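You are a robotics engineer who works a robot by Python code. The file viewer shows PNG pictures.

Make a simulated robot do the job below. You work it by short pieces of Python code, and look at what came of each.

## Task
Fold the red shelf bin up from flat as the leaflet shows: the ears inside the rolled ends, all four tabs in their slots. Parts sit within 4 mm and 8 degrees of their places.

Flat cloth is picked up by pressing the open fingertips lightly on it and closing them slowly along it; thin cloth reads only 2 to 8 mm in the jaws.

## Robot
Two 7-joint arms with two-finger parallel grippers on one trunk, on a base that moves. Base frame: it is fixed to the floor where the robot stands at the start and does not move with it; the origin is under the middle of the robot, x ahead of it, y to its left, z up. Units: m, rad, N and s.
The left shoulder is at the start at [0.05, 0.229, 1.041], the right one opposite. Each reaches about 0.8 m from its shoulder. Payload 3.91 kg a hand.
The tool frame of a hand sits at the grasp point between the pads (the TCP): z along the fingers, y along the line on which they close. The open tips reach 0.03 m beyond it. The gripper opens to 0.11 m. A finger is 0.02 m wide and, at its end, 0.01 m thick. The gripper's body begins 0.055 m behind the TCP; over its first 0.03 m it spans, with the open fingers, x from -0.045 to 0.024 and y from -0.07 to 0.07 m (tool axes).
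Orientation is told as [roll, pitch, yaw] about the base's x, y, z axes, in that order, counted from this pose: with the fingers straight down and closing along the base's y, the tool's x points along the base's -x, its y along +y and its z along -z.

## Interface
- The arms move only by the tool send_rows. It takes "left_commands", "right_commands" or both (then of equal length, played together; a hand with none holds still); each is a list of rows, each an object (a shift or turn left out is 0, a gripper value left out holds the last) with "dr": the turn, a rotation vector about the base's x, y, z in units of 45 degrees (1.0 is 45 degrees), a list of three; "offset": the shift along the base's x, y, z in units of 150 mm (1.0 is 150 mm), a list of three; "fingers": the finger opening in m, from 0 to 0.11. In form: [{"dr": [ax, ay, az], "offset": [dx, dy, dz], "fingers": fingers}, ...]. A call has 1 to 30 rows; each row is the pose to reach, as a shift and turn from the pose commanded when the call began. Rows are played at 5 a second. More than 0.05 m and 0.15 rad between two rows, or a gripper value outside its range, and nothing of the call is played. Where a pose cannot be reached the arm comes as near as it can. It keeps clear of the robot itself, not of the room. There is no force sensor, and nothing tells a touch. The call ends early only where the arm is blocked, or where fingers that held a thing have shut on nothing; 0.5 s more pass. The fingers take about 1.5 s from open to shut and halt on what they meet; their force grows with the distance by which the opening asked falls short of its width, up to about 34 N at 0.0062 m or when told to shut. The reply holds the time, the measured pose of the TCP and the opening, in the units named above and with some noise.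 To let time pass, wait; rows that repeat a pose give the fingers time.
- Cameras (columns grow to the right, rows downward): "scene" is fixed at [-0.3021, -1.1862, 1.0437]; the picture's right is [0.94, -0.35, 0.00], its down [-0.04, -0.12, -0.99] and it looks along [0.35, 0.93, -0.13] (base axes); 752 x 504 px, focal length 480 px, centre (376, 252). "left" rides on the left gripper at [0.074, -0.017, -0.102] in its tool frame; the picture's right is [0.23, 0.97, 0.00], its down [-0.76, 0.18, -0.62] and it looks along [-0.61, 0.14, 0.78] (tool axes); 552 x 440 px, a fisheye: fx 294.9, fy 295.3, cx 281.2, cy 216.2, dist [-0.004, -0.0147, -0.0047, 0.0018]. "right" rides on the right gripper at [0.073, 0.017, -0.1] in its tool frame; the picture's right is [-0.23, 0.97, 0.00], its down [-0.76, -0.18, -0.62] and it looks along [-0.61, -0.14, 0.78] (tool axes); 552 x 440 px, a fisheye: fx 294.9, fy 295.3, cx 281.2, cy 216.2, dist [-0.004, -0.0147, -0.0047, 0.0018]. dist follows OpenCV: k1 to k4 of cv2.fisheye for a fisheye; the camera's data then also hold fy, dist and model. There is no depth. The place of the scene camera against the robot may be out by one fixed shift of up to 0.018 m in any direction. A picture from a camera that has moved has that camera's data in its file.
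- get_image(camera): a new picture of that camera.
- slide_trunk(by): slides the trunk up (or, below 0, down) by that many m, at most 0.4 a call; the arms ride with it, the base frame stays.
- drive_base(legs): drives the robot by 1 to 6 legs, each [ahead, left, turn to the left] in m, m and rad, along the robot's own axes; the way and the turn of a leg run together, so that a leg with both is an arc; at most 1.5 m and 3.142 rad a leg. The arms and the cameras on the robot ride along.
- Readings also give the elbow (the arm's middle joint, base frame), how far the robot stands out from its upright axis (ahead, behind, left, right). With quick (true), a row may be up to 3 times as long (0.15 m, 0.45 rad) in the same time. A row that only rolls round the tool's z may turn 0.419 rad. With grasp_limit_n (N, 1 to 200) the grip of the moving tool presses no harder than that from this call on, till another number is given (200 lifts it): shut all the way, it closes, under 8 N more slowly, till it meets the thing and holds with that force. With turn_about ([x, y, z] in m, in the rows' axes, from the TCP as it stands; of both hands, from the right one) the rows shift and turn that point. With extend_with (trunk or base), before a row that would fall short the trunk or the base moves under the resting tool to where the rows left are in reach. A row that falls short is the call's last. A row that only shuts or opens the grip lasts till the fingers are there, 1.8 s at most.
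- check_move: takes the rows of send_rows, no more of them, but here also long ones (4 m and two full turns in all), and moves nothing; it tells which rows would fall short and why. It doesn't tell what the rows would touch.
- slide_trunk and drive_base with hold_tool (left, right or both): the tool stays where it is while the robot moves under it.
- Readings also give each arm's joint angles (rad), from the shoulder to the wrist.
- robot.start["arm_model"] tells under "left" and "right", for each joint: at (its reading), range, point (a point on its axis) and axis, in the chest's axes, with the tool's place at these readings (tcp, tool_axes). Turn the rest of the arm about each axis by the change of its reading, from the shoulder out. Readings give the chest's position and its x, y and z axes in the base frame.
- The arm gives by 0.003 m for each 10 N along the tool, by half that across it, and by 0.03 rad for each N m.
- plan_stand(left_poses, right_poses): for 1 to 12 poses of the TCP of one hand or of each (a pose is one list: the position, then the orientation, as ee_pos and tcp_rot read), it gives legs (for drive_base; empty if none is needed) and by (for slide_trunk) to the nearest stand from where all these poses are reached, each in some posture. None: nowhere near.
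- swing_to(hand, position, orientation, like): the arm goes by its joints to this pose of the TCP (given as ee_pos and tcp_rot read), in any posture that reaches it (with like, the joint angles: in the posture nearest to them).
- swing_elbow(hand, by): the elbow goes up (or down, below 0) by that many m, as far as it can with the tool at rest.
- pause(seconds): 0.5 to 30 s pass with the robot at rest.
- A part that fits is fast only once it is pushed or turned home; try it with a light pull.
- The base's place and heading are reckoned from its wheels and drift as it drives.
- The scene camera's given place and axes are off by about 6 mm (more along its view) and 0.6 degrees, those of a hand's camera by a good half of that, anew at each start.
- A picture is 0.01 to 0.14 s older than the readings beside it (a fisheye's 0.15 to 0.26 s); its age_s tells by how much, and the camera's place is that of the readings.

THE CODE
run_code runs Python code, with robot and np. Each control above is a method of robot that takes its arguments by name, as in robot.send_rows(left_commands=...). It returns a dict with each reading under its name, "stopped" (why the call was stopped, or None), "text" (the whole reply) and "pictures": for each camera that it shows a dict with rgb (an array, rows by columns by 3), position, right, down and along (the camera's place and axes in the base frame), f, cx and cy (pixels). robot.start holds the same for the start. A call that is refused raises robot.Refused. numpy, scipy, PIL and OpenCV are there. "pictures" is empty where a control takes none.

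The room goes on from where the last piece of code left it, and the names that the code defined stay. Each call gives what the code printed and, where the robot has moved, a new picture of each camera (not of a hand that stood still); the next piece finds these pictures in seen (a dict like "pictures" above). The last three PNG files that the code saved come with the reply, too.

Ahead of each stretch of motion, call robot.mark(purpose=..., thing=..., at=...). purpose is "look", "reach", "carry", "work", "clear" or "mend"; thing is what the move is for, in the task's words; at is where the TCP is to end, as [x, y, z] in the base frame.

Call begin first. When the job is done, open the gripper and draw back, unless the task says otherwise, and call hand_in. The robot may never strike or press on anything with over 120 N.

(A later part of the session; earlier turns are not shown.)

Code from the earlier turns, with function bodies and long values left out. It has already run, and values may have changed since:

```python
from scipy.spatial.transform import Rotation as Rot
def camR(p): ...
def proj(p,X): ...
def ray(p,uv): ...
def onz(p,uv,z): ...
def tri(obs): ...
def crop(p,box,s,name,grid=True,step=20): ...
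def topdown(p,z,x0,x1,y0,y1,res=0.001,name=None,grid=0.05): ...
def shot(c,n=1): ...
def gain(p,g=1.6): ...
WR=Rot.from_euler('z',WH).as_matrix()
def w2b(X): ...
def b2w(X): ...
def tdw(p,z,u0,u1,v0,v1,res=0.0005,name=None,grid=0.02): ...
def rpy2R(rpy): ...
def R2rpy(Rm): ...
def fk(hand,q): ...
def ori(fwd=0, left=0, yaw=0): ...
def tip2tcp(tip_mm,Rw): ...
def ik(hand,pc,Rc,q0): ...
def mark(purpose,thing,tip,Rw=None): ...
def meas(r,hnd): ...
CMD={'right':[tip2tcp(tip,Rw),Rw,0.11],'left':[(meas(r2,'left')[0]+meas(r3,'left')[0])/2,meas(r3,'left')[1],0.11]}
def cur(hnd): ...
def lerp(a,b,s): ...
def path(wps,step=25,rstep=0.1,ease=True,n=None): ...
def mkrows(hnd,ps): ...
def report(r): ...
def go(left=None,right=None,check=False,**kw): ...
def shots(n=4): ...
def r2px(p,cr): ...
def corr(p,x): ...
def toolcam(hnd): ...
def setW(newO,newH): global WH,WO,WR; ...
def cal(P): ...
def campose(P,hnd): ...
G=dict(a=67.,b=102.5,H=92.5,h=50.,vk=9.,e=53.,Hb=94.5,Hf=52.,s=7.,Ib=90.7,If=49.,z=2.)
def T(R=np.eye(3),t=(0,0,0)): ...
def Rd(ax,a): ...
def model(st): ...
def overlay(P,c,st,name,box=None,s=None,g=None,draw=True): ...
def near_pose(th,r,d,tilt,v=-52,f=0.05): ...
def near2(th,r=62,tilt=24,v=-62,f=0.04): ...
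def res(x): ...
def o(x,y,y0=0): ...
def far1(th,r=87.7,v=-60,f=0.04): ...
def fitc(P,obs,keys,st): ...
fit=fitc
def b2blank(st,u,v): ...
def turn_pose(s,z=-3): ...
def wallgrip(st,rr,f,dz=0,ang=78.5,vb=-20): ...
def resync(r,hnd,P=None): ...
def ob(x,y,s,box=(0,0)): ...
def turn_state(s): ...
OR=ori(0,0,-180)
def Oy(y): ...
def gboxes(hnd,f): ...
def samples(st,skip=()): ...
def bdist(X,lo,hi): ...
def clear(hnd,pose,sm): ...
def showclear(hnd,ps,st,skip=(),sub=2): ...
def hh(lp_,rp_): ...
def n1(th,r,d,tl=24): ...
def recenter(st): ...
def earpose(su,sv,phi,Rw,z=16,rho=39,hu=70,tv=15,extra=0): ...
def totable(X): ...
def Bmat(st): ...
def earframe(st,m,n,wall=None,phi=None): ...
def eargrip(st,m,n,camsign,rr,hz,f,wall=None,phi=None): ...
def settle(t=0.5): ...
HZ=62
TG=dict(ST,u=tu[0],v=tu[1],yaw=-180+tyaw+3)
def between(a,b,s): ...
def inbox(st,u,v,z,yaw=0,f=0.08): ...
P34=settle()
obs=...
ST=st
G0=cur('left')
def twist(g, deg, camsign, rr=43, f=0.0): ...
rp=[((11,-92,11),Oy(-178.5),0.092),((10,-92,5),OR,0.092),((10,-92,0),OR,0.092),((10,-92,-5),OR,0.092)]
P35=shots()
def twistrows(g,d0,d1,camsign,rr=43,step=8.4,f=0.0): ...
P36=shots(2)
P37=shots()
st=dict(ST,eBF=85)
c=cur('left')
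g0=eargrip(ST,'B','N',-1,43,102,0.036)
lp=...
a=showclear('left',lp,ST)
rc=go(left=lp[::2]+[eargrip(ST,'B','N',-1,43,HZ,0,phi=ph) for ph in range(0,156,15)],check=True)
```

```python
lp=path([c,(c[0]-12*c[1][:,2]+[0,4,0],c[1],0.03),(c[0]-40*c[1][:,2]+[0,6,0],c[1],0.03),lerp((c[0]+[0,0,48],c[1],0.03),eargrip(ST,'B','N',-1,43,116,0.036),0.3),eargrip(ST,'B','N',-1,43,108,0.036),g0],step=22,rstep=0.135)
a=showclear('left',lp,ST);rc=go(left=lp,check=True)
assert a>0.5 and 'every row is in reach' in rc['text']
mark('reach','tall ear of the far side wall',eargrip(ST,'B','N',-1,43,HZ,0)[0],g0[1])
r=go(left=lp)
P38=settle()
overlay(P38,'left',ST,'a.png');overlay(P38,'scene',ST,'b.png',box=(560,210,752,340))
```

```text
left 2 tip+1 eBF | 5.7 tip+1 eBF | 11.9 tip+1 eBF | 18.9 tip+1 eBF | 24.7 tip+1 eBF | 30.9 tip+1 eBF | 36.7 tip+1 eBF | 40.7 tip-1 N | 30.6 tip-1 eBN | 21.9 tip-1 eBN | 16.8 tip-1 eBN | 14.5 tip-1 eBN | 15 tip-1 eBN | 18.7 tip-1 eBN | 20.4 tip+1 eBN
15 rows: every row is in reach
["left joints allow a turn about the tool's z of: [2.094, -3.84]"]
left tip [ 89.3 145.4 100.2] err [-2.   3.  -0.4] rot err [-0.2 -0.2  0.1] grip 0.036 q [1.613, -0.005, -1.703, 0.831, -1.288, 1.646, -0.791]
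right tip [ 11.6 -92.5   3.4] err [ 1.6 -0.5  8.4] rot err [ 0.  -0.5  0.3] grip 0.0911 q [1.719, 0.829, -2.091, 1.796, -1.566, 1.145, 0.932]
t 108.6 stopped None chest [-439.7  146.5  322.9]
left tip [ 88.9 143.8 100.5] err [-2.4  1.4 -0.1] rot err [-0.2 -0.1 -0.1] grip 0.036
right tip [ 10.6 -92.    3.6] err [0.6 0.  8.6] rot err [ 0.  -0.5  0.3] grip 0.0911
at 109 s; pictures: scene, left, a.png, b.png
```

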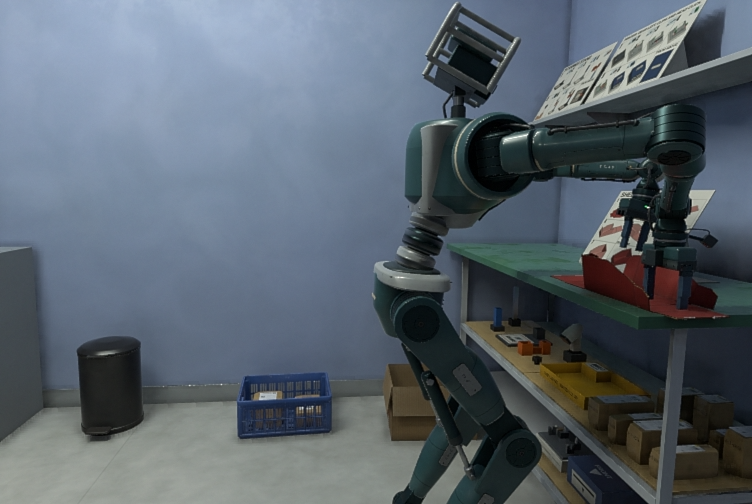

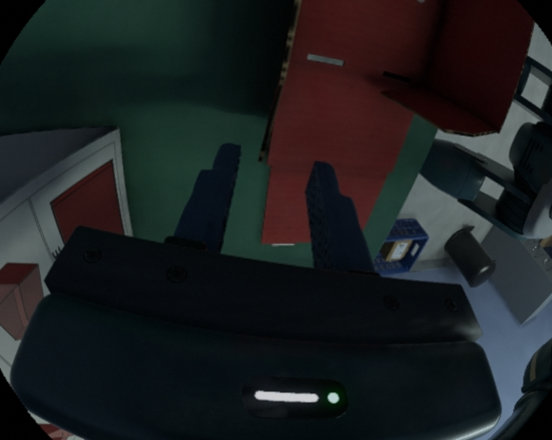

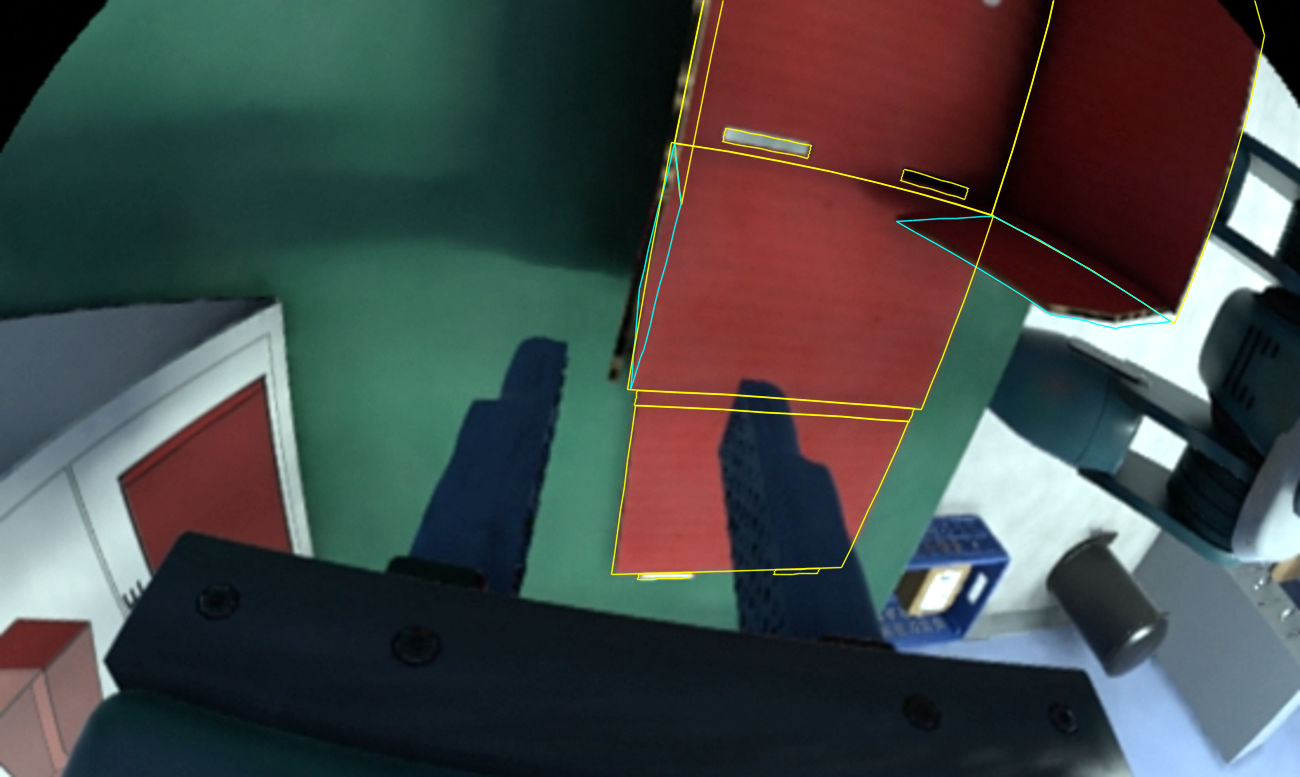

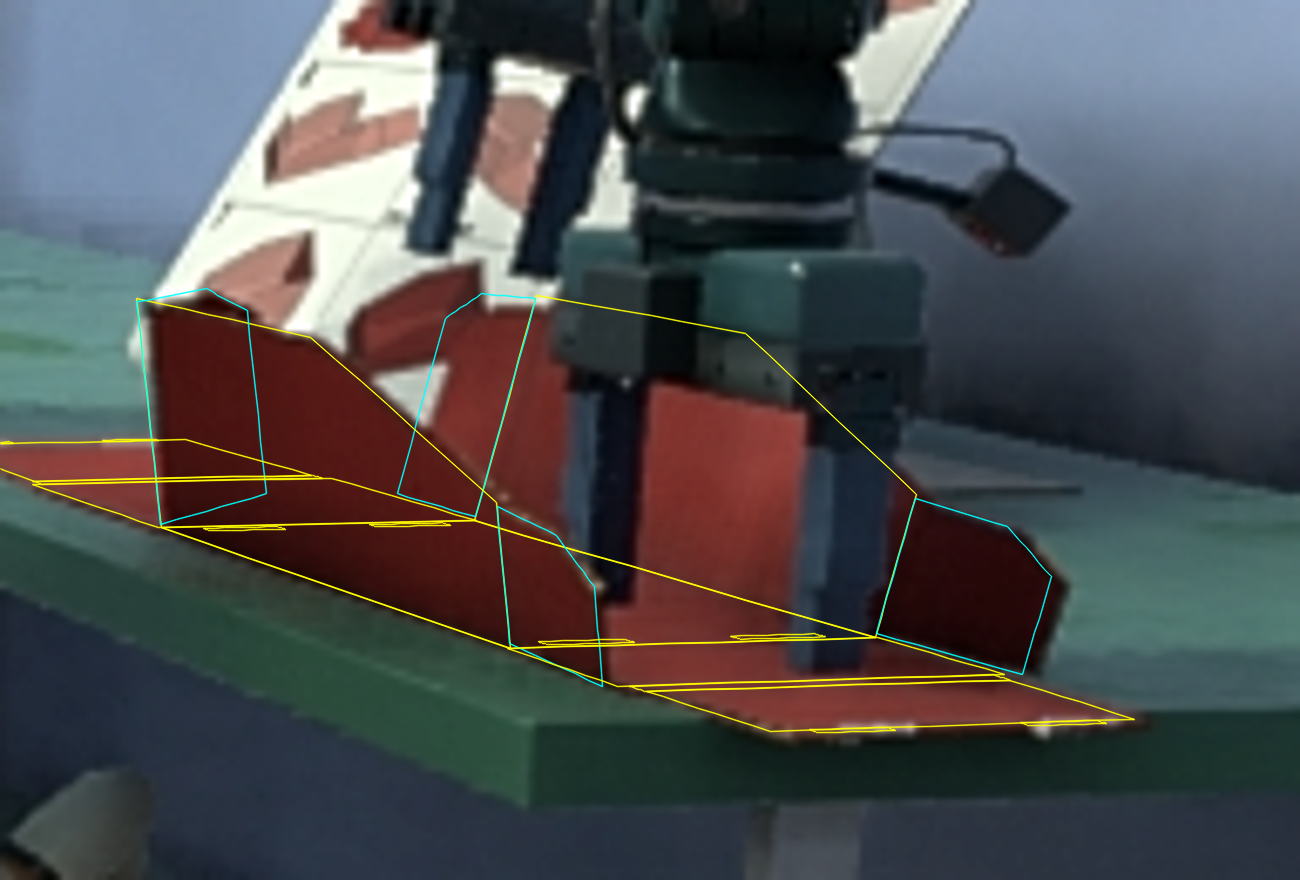

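```python
ST.update(N=76,eBN=-5)
CMD['left'][0]=CMD['left'][0]+np.array([-0.0012,0.0012,0])
g1=eargrip(ST,'B','N',-1,43.5,HZ+2,0.02)
lp=path([cur('left'),g1],step=14)+[(g1[0],g1[1],0.0)]
r=go(left=lp);assert 0.001<r['left_grip_width']<0.005
G0=cur('left')
lp=twistrows(G0,0,160,-1)
print([hh(p,cur('right')) for p in lp]);rc=go(left=lp,check=True);assert 'every row is in reach' in rc['text'] and min(hh(p,cur('right')) for p in lp)>8
mark('work','tall ear of the far side wall',lp[-1][0],lp[-1][1])
r=go(left=lp);assert not r['stopped']
P39=shots(2)
lp=twistrows(G0,160,88,-1)
r=go(left=lp+[(lp[-1][0],lp[-1][1],0.03)])
P40=shots()
overlay(P39,'left',dict(ST,eBN=155),'a.png')
ST.update(eBN=80)
overlay(P40,'left',ST,'b.png');overlay(P40,'right',ST,'c.png',box=(0,0,552,400))
```

```text
["left joints allow a turn about the tool's z of: [2.094, -3.84]"]
left tip [ 87.  143.7  63.2] err [0.8 0.9 0.5] rot err [-0.3 -0.1  0. ] grip 0.002 q [1.543, -0.023, -1.721, 0.787, -1.304, 1.609, -0.857]
right tip [ 11.6 -92.5   3.4] err [ 1.6 -0.5  8.4] rot err [ 0.  -0.5  0.3] grip 0.0911 q [1.719, 0.829, -2.091, 1.796, -1.566, 1.145, 0.932]
t 111.0 stopped None chest [-439.7  146.5  322.9]
[103, 109, 115, 114, 104, 94, 86, 78, 73, 70, 65, 58, 49, 38, 32, 35, 44, 49, 53, 54, 55]
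21 rows: every row is in reach
["left joints allow a turn about the tool's z of: [4.887, -1.047]"]
left tip [64.8 60.2 68.3] err [-0.1 -0.9  0.3] rot err [ 0.   0.3 -0.4] grip 0.002 q [1.59, -0.311, -1.916, 0.525, -1.077, 1.588, 1.925]
right tip [ 11.6 -92.4   3.4] err [ 1.6 -0.4  8.4] rot err [ 0.  -0.5  0.3] grip 0.0911 q [1.719, 0.827, -2.093, 1.796, -1.567, 1.145, 0.934]
t 115.6 stopped None chest [-439.8  146.2  323.3]
["left joints allow a turn about the tool's z of: [3.84, -2.269]"]
left tip [ 43.1 104.5  74.2] err [ 2.  -0.7  0.3] rot err [ 0.1 -0.4  0. ] grip 0.0302 q [1.625, -0.035, -1.808, 0.993, -1.194, 1.531, 0.869]
right tip [ 11.7 -92.3   3.4] err [ 1.7 -0.3  8.4] rot err [ 0.  -0.5  0.3] grip 0.0911 q [1.719, 0.829, -2.093, 1.796, -1.566, 1.145, 0.932]
t 118.3 stopped None chest [-439.6  146.5  323.2]
at 118 s; pictures: scene, left, a.png, b.png, c.png
```

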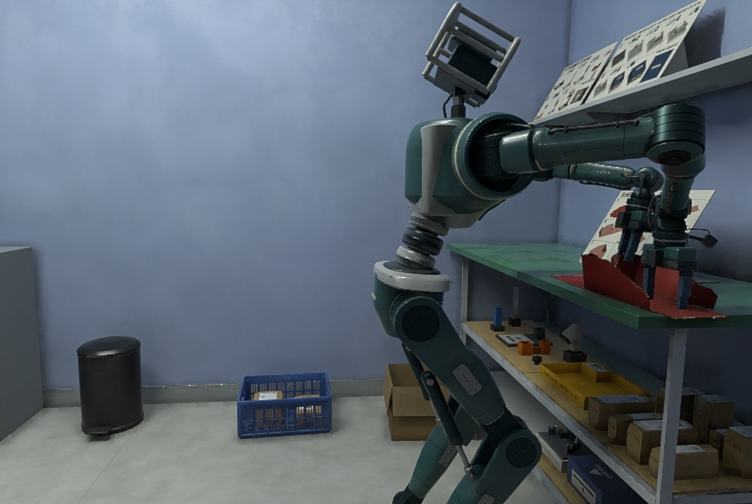

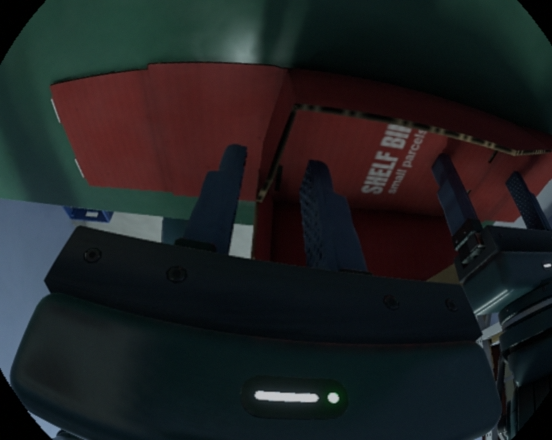

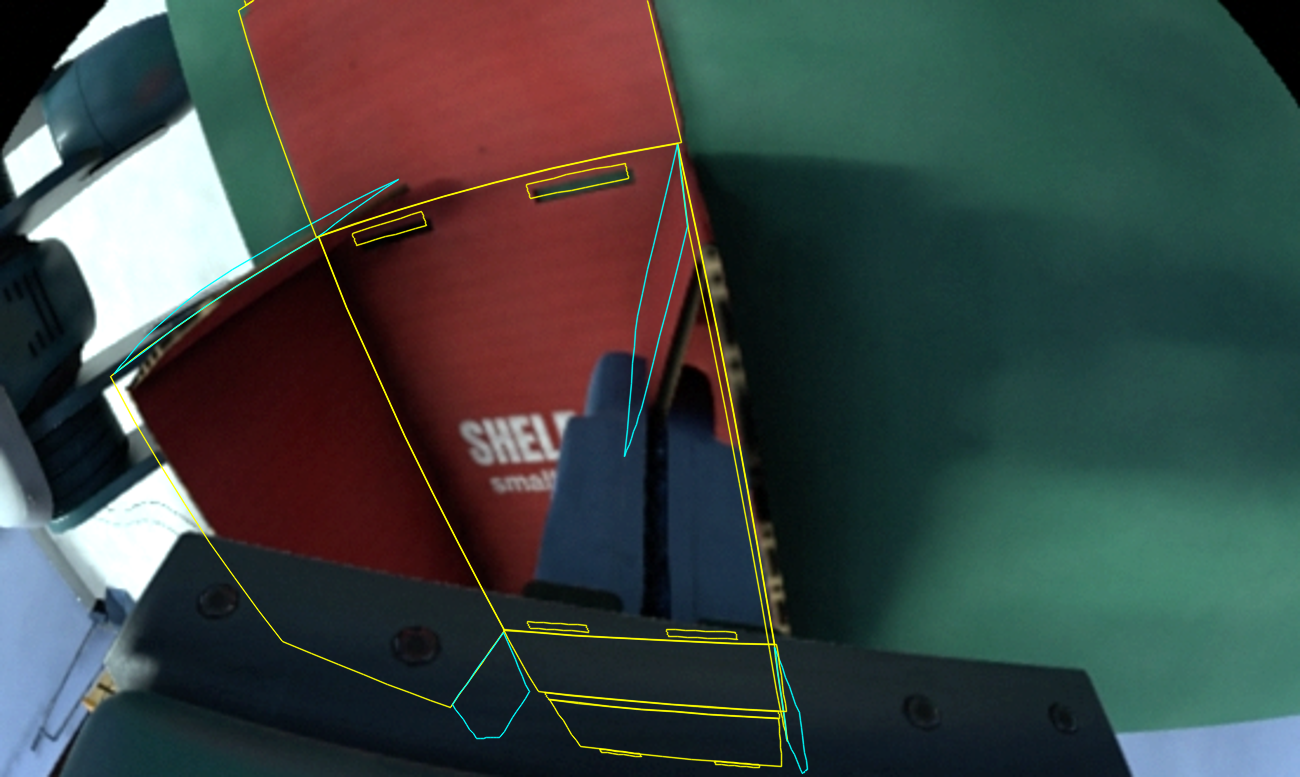

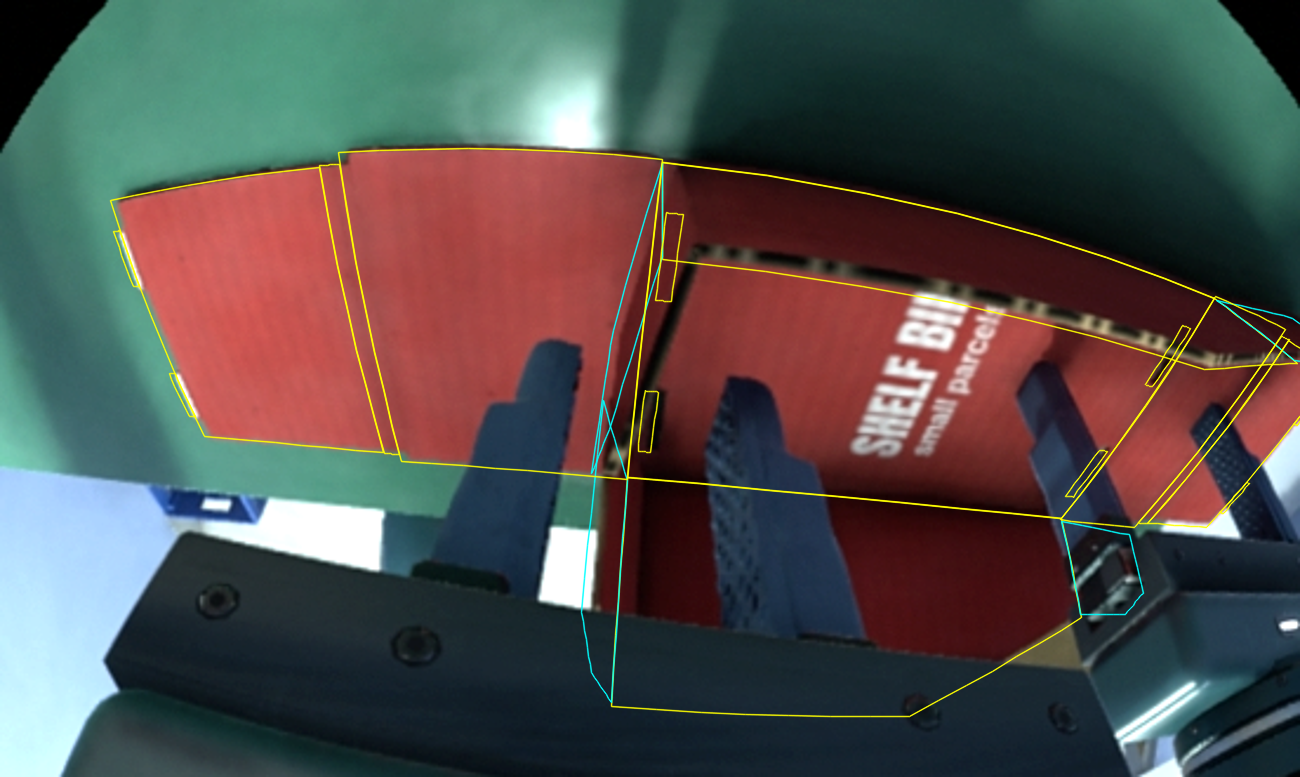

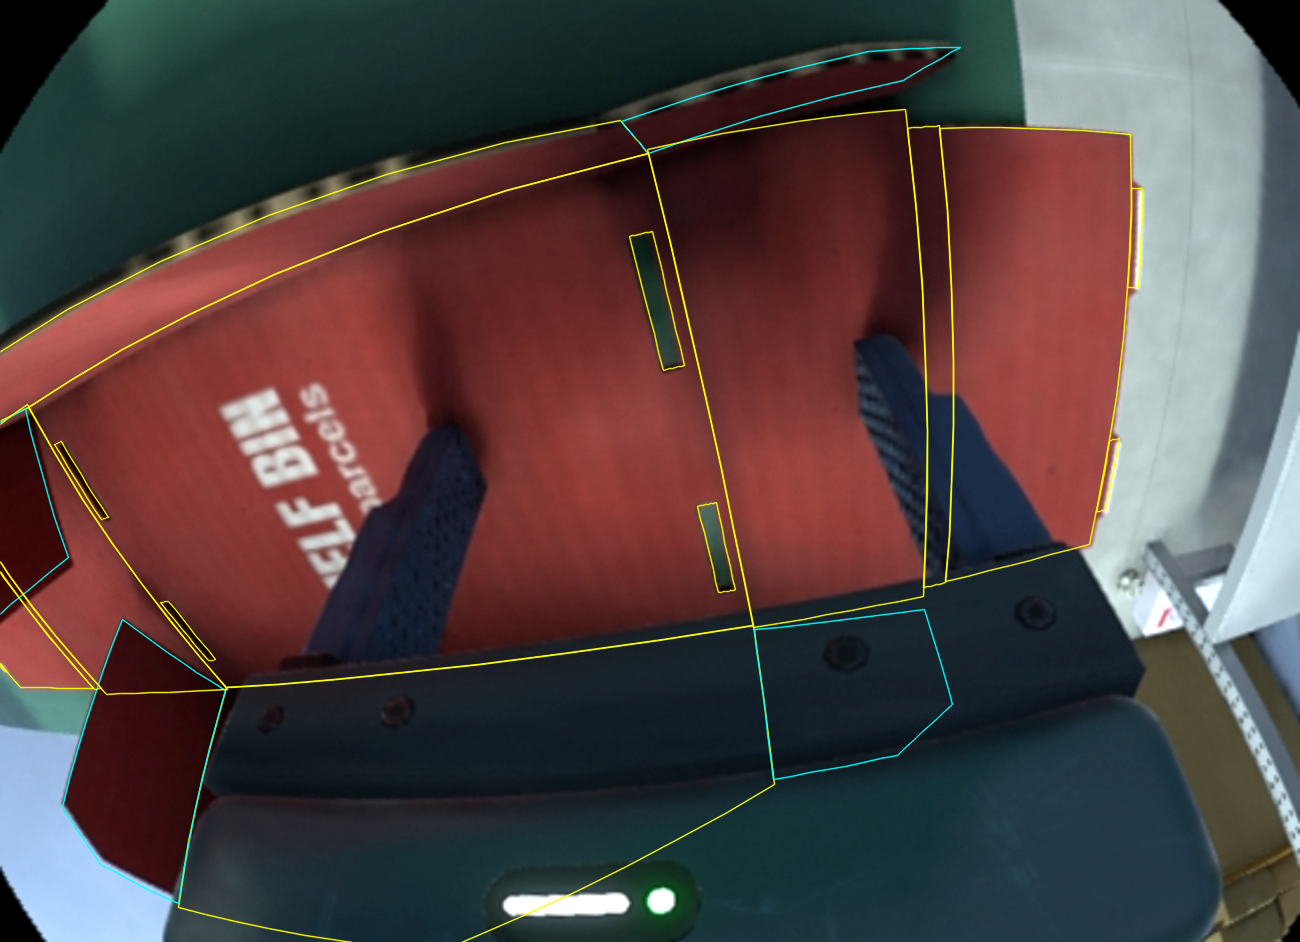

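```python
ST.update(eBN=79,N=75.7,eFN=-7.5,eFF=-7)
ch=np.array(r['chest position']);CA=np.array(r['chest axes']).T
def ikpath(hnd,ps,q):
    q=np.array(q)
    for p in ps:
        q,e,mg=ik(hnd,CA.T@(w2b(tip2tcp(p[0],p[1]))-ch),CA.T@WR@p[1],q)
        print(np.round(p[0]),np.round(q,2),round(e,1),round(mg.min(),2))
    return q
LH=((3,68,-4),Oy(270),0.088)
print(clear('left',((3,68,3),Oy(270),0.088),samples(ST,skip=('floor',))))
tw=[eargrip(ST,'F','F',-1,43,22,0,phi=ph) for ph in range(-7,160,23)]
ikpath('right',[lerp(cur('right'),tw[0],0.5)]+tw,r['right_joint angles']);print([hh(LH,p) for p in tw])
tw=[eargrip(ST,'F','N',-1,43,22,0,phi=ph) for ph in range(-7,160,23)]
ikpath('right',[lerp(cur('right'),tw[0],0.5)]+tw,r['right_joint angles']);print([hh(LH,p) for p in tw])
for n in 'FN': print([clear('right',eargrip(ST,'F',n,-1,43,22,0.003,phi=ph),samples(dict(ST,eFF=80 if n=='N' else -7),skip=('eF'+n,))) for ph in (0,60,100,130,150,157)])
```

```text
(8.6, 'tip+1', 'N')
[ -33. -117.    9.] [ 1.47  1.06 -1.78  2.04 -1.85  1.31  0.31] 0.0 0.47
[ -76. -142.   22.] [ 1.37  1.3  -1.68  2.27 -1.96  1.28 -0.42] 0.0 0.25
[ -59. -141.   25.] [ 1.4   1.26 -1.69  2.21 -1.93  1.29 -0.85] 0.0 0.3
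[ -44. -133.   28.] [ 1.44  1.21 -1.71  2.16 -1.91  1.29 -1.24] 0.0 0.35
[ -33. -120.   30.] [ 1.47  1.15 -1.73  2.13 -1.89  1.29 -1.61] 0.0 0.38
[ -29. -103.   31.] [ 1.49  1.09 -1.75  2.12 -1.89  1.3  -1.97] 0.0 0.39
[-31. -86.  30.] [ 1.53  1.04 -1.79  2.13 -1.89  1.29 -2.31] 0.0 0.38
[-39. -71.  29.] [ 1.67  0.98 -1.97  2.16 -1.87  1.22 -2.61] 0.0 0.35
[-52. -61.  26.] [ 1.91  0.87 -2.26  2.21 -1.84  1.05 -2.89] 0.0 0.11
[69, 60, 65, 70, 54, 29, 12, 31]
[  44. -117.    8.] [ 1.53  0.82 -1.82  1.5  -1.45  1.35 -0.19] 0.0 0.65
[  78. -142.   22.] [ 1.6   0.65 -1.94  1.16 -1.29  1.48 -1.24] 0.0 0.52
[  61. -141.   26.] [ 1.62  0.7  -1.94  1.26 -1.3   1.48 -0.79] 0.0 0.53
[  46. -133.   30.] [ 1.63  0.73 -1.94  1.36 -1.31  1.47 -0.32] 0.0 0.53
[  36. -120.   32.] [ 1.64  0.74 -1.94  1.42 -1.32  1.47  0.14] 0.0 0.54
[  31. -103.   33.] [ 1.64  0.72 -1.93  1.46 -1.31  1.46  0.58] 0.0 0.55
[ 33. -86.  33.] [ 1.64  0.68 -1.93  1.45 -1.31  1.45  1.02] 0.0 0.55
[ 41. -71.  31.] [ 1.63  0.63 -1.93  1.4  -1.29  1.45  1.42] 0.0 0.56
[ 54. -61.  27.] [ 1.62  0.57 -1.93  1.32 -1.28  1.45  1.8 ] 0.0 0.55
[71, 81, 93, 70, 54, 30, 12, 31]
[(20.3, 'tip-1', 'fA'), (24.1, 'tip-1', 'fA'), (20.3, 'body', 'F'), (13.0, 'body', 'F'), (0.7, 'fin+1', 'F'), (-3.2, 'fin+1', 'F')]
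[(20.3, 'tip+1', 'fA'), (25.5, 'tip+1', 'fA'), (20.3, 'body', 'N'), (13.0, 'body', 'N'), (0.7, 'fin-1', 'N'), (-3.2, 'fin-1', 'N')]
at 118 s; pictures: none, as the robot has not moved
```

```python
c=cur('left');OL=Oy(270)
lp=path([c,(c[0]-12*c[1][:,2]+[0,3,0],c[1],0.03),(c[0]-42*c[1][:,2]+[0,3,0],c[1],0.03),((25,80,116),ori(-5,0,215),0.055),((2,70,100),Oy(255),0.08),((2,70,70),OL,0.084),((2,72,30),OL,0.084),((2,73,12),OL,0.084)],step=24,rstep=0.135)+[((2,73,z),OL,0.084) for z in(6,1,-3)]
cr=cur('right');g0=eargrip(ST,'F','F',-1,46,60,0.032)
rp=[cr]*3+path([cr,(cr[0]+[0,0,18],cr[1],0.092),((0,-112,55),Oy(-160),0.07),((-30,-135,68),ori(4,0,-125),0.05),eargrip(ST,'F','F',-1,46,66,0.034),g0],n=len(lp)-3)
a=showclear('left',lp[:-3],ST);b=showclear('right',rp[6:],ST,sub=1);h_=[hh(x,y) for x,y in zip(lp,rp)];print(h_)
rc=go(left=lp,right=rp,check=True)
```

```text
left 8.7 tip-1 eBN | 11.3 tip-1 eBN | 16.7 tip-1 eBN | 18.8 tip-1 eBN | 20.3 tip-1 eBN | 22.6 tip-1 eBN | 25.8 tip-1 eBN | 29.8 tip-1 eBN | 33.5 tip-1 eBF | 28.2 tip-1 eBF | 22.2 tip-1 eBF | 17.5 tip-1 eBF | 16.5 tip-1 eBF | 18.2 tip-1 eBF | 23.3 tip-1 eBF | 22.5 tip+1 N | 16.6 body eBN | 8 body eBF
right 40 tip+1 fB | 49.7 tip-1 F | 43.1 tip-1 F | 36.6 tip-1 F | 30.6 tip-1 F | 25.6 tip-1 F | 22.7 tip-1 F | 21.3 tip-1 eFF | 19.6 tip-1 eFF | 15.8 tip-1 eFF | 14.4 tip-1 eFF | 15.1 tip-1 eFF | 17.3 tip-1 eFF | 22.9 tip-1 eFF | 19.1 tip+1 eFF
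[69, 82, 83, 69, 54, 44, 43, 50, 62, 71, 65, 64, 68, 76, 79, 77, 76, 77, 78, 82, 83]
21 rows: every row is in reach
at 118 s; pictures: scene
```

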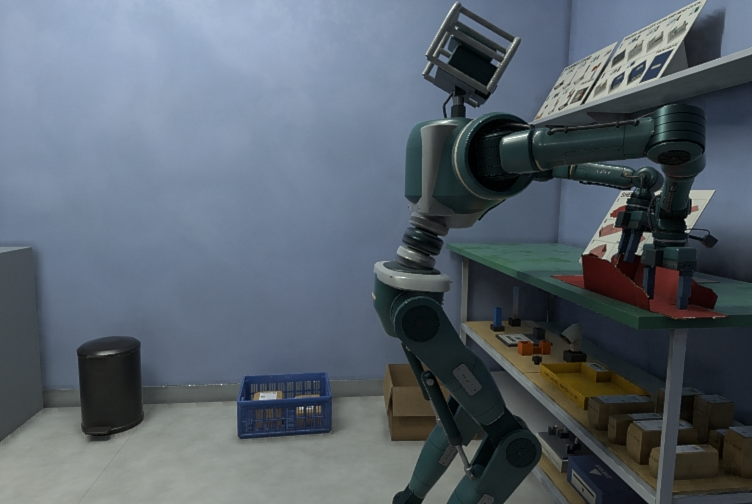

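```python
G.update(be=99.,e=56.3)
def model(st):
    g=G;a,b,be=g['a'],g['b'],g['be'];B=T(Rd('z',st['yaw'])@Rd('x',st.get('rx',0))@Rd('y',st.get('ry',0)),(st['u'],st['v'],g['z']+st.get('dz',0)));out={}
    def put(n,M,pts): out[n]=(M@np.c_[pts,np.zeros(len(pts)),np.ones(len(pts))].T).T[:,:3]
    put('floor',B,[(-a,-b),(a,-b),(a,b),(-a,b)])
    for sg,n in((-1,'N'),(1,'F')):
        M=B@T(Rd('y',-sg*st[n]),(sg*a,0,0))
        put(n,M,[(0,-be),(sg*g['H'],-be),(sg*g['H'],g['vk']),(sg*g['h'],be),(0,be)])
        for sv,m,hh_ in((1,'F',g['h']),(-1,'B',g['H'])):
            E=M@T(Rd('x',sv*st['e'+m+n]),(0,sv*be,0))
            put('e'+m+n,E,[(sg*3,0),(sg*(hh_-1.5),0),(sg*(hh_-3.5),sv*(g['e']-19)),(sg*(hh_-16),sv*g['e']),(sg*3,sv*g['e'])])
            put('s'+m+n,B,[(sg*19.5,sv*94.7),(sg*51,sv*94.7),(sg*51,sv*99.5),(sg*19.5,sv*99.5)])
    for sv,n in((1,'f'),(-1,'b')):
        Ho,I=g['H'+n],g['I'+n]
        M=B@T(Rd('x',sv*st[n+'A']),(0,sv*b,0));put(n+'A',M,[(-68,0),(68,0),(68,sv*Ho),(-68,sv*Ho)])
        M=M@T(Rd('x',sv*st[n+'B']),(0,sv*Ho,0));put(n+'B',M,[(-64,0),(64,0),(64,sv*g['s']),(-64,sv*g['s'])])
        M=M@T(Rd('x',sv*st[n+'C']),(0,sv*g['s'],0));put(n+'C',M,[(-63.5,0),(63.5,0),(61,sv*I),(-61,sv*I)])
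        for sg in(-1,1): put('t%s%d'%(n,sg),M,[(sg*22.5,sv*I),(sg*48,sv*I),(sg*48,sv*(I+3.5)),(sg*22.5,sv*(I+3.5))])
    return out
lp=path([c,(c[0]-12*c[1][:,2]+[0,3,0],c[1],0.03),(c[0]-42*c[1][:,2]+[0,3,0],c[1],0.03),((25,78,116),ori(-5,0,215),0.055),((2,66,102),Oy(255),0.08),((2,66,70),OL,0.084),((2,67,30),OL,0.084),((2,68,12),OL,0.084)],step=24,rstep=0.135)+[((2,68,z),OL,0.084) for z in(6,1,-3)]
a=showclear('left',lp[:-1],ST,skip=('floor',));assert a>5
mark('reach','floor panel and low ear of the near side wall',eargrip(ST,'F','F',-1,46,22,0)[0],g0[1])
r=go(left=lp,right=rp)
P41=settle()
overlay(P41,'right',ST,'a.png');overlay(P41,'left',ST,'b.png');overlay(P41,'scene',ST,'c.png',box=(560,190,752,340))
go(right=[eargrip(ST,'F','F',-1,46,22,0,phi=ph) for ph in list(range(-7,150,15))+[151]],check=True)
print([hh(cur('left'),eargrip(ST,'F','F',-1,46,22,0,phi=ph)) for ph in range(100,155,5)])
```

```text
left 12 tip+1 eBN | 12 tip+1 eBN | 18.8 tip-1 eBN | 19.4 tip-1 eBN | 19.8 tip-1 eBN | 21.4 tip-1 eBN | 24.1 tip-1 eBN | 27.7 tip-1 eBN | 31.9 tip-1 eBF | 27.1 tip-1 eBF | 21.5 tip-1 eBF | 17.3 tip-1 eBF | 16.7 tip-1 eBF | 18.8 tip-1 eBF | 23.8 tip-1 eBF | 22.5 tip+1 N | 16.6 tip+1 N | 9.4 body eBF | 8.4 body eBF | 8.3 body eBF
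["left joints allow a turn about the tool's z of: [5.934, -0.175]", "right joints allow a turn about the tool's z of: [3.316, -2.618]"]
left tip [ 4.7 69.   3.1] err [2.7 1.  6.1] rot err [0.3 0.1 0. ] grip 0.0847 q [1.726, -0.119, -2.119, 1.306, -1.239, 1.084, 2.871]
right tip [ -82.  -144.7   61.8] err [0.9 0.5 2.2] rot err [-0.1 -0.1 -0.1] grip 0.032 q [1.895, 1.316, -2.103, 2.321, -1.819, 1.264, -0.417]
t 123.7 stopped None chest [-439.7  146.5  322.5]
left tip [ 5.6 69.1  3.6] err [3.6 1.1 6.6] rot err [0.3 0.1 0. ] grip 0.0847
right tip [ -83.3 -145.4   60.7] err [-0.3 -0.3  1. ] rot err [-0.2 -0.3 -0.1] grip 0.032
12 rows: every row is in reach
[38, 31, 26, 21, 16, 15, 10, 9, 15, 20, 24]
at 124 s; pictures: scene, right, left, a.png, b.png, c.png
```

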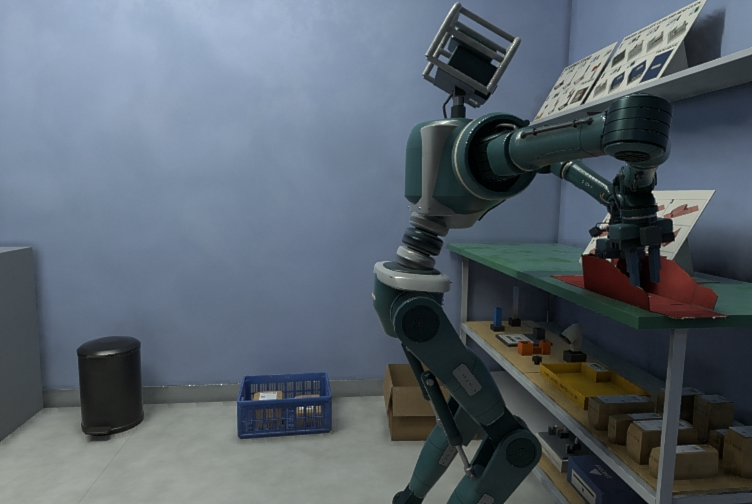

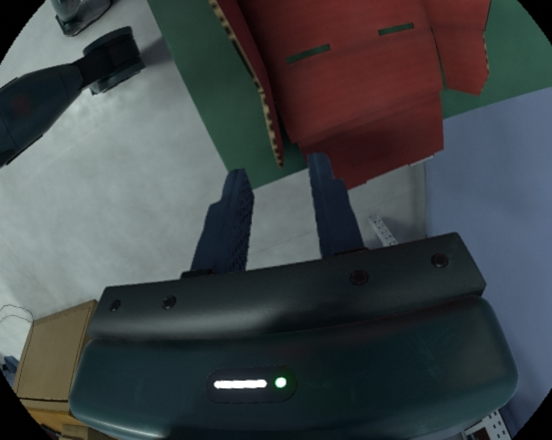

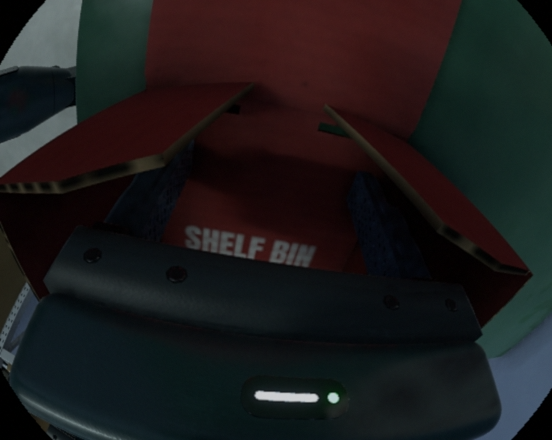

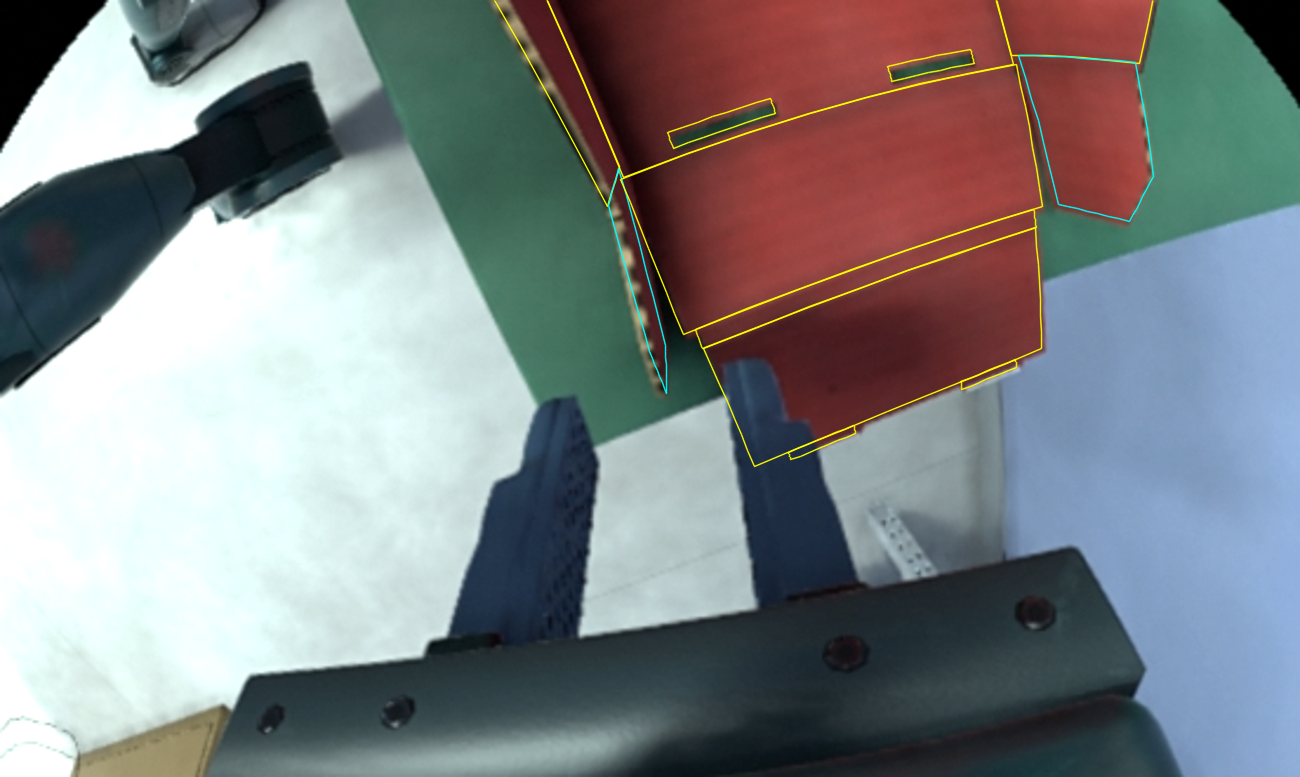

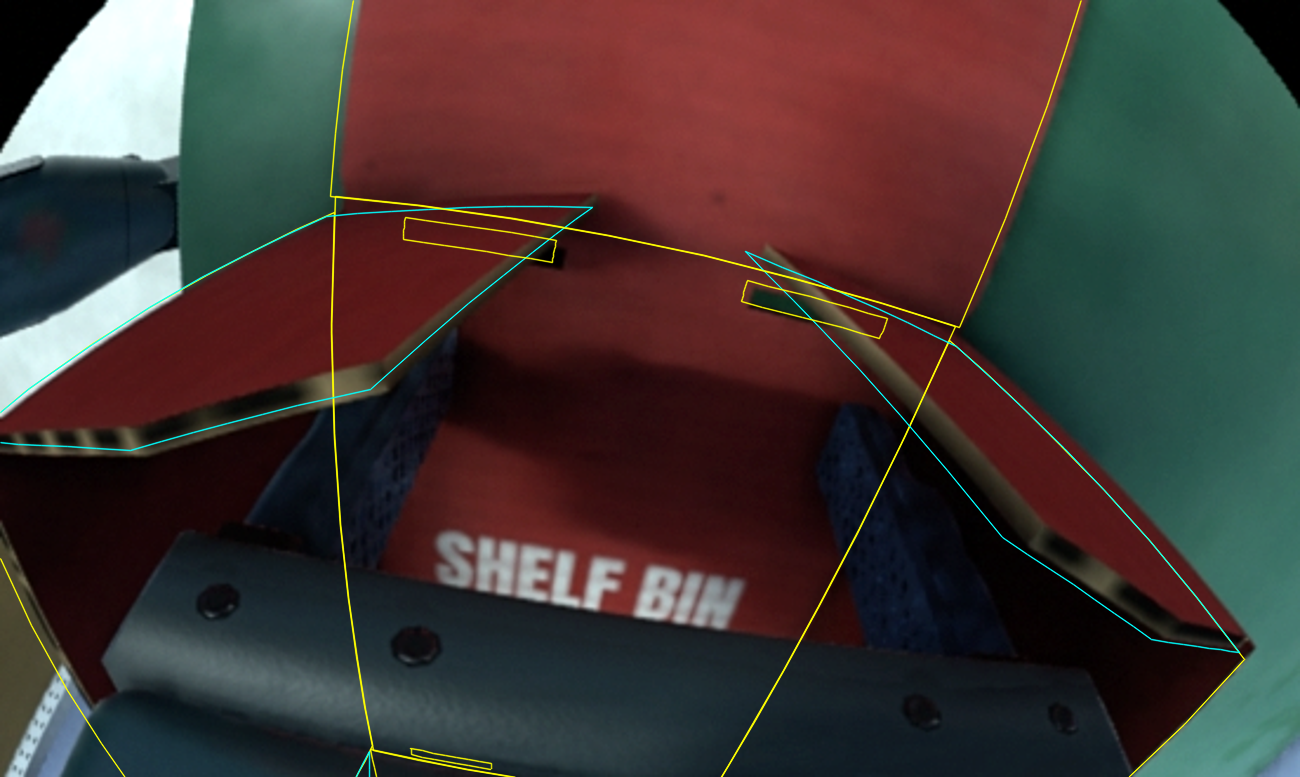

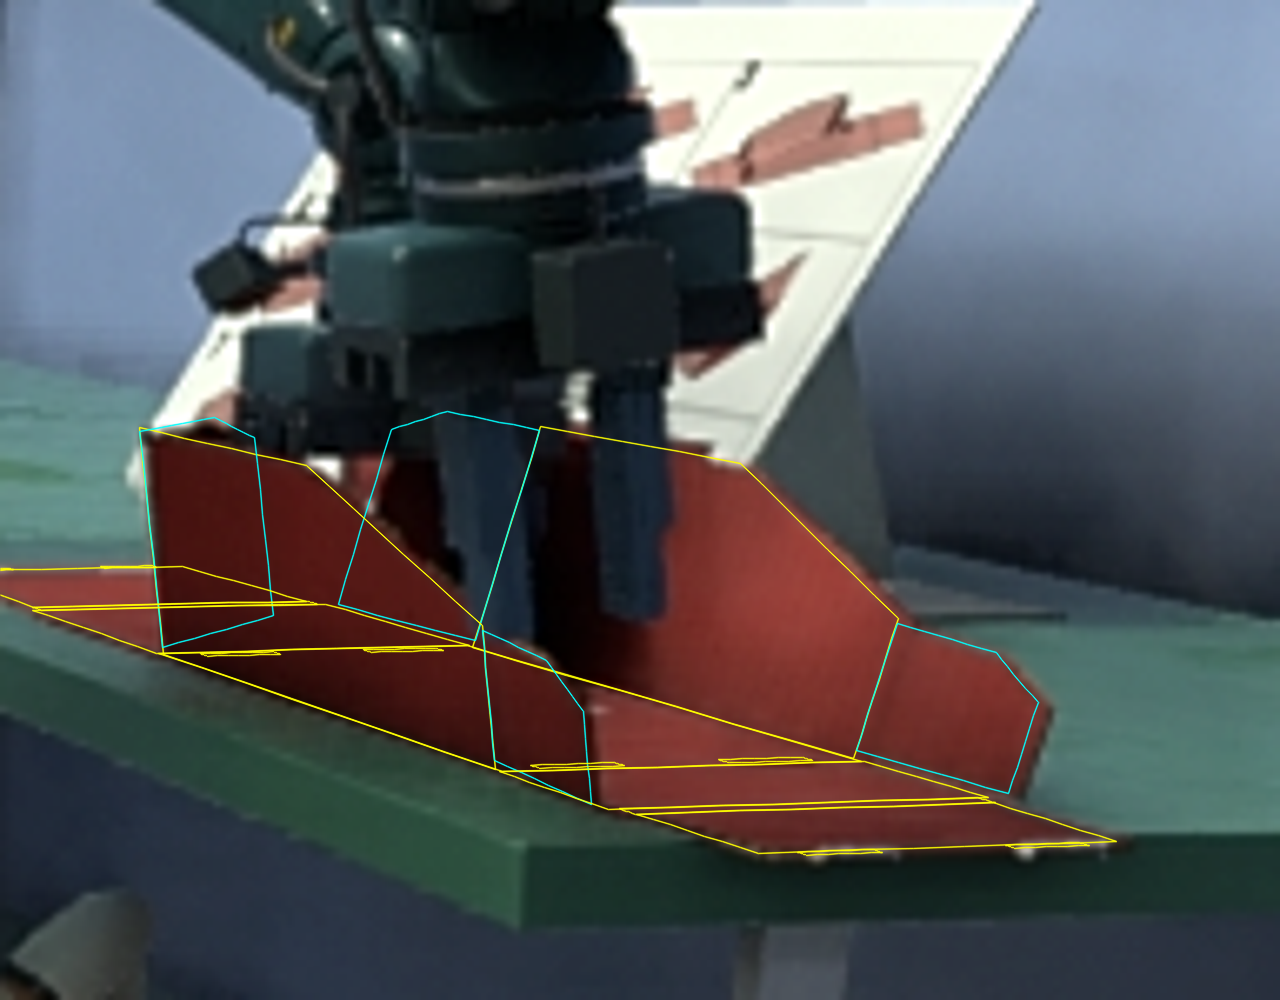

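```python
ST.update(F=80.5,eFF=-8.5,eBF=76,eBN=76)
g1=eargrip(ST,'F','F',-1,45,22,0.018)
rp=path([cur('right'),g1],step=14)+[(g1[0],g1[1],0.0)]
r=go(right=rp,grasp_limit_n=200);assert 0.001<r['right_grip_width']<0.005 and not r['stopped']
G0=cur('right')
rp=twistrows(G0,0,159.5,-1,45.5)
rc=go(right=rp,check=True);h_=min(hh(cur('left'),p) for p in rp);print(h_);assert 'every row is in reach' in rc['text'] and h_>6
mark('work','low ear of the near side wall',rp[-1][0],rp[-1][1])
r=go(right=rp);assert not r['stopped']
P42=shots(2)
rp=twistrows(G0,159.5,88,-1,45.5)
r=go(right=rp+[(rp[-1][0],rp[-1][1],0.03)])
P43=shots()
overlay(P42,'right',dict(ST,eFF=151),'a.png')
ST.update(eFF=79)
overlay(P43,'right',ST,'b.png')
```

```text
["right joints allow a turn about the tool's z of: [3.316, -2.618]"]
left tip [ 4.7 69.   3.1] err [2.7 1.  6.1] rot err [0.3 0.1 0. ] grip 0.0847 q [1.724, -0.119, -2.121, 1.306, -1.241, 1.082, 2.871]
right tip [ -75.7 -143.3   22. ] err [ 1.5  0.7 -0.1] rot err [-0.  -0.1 -0.1] grip 0.0022 q [1.796, 1.255, -2.149, 2.258, -1.906, 1.162, -0.36]
t 125.9 stopped None chest [-439.6  146.5  323.2]
20 rows: every row is in reach
10
["right joints allow a turn about the tool's z of: [5.934, -0.175]"]
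left tip [ 4.6 69.   3.2] err [2.6 1.  6.2] rot err [ 0.2  0.1 -0.3] grip 0.0847 q [1.724, -0.119, -2.121, 1.306, -1.241, 1.082, 2.869]
right tip [-48.8 -62.   25.5] err [ 0.  -2.8 -1.3] rot err [-0.1 -0.1  0.4] grip 0.0021 q [1.89, 0.873, -2.238, 2.187, -1.827, 1.072, -2.868]
t 130.3 stopped None chest [-440.2  145.6  323.4]
["right joints allow a turn about the tool's z of: [4.887, -1.047]"]
left tip [ 4.6 69.   3.1] err [2.6 1.  6.1] rot err [ 0.1  0.1 -0.3] grip 0.0847 q [1.724, -0.119, -2.119, 1.306, -1.241, 1.082, 2.868]
right tip [ -25.5 -106.8   31.8] err [0.9 0.5 1.2] rot err [-0.2 -0.1  0.4] grip 0.03 q [1.845, 1.019, -2.157, 2.105, -1.787, 1.121, -1.848]
t 133.0 stopped None chest [-439.9  146.9  323.3]
at 133 s; pictures: scene, right, a.png, b.png
```

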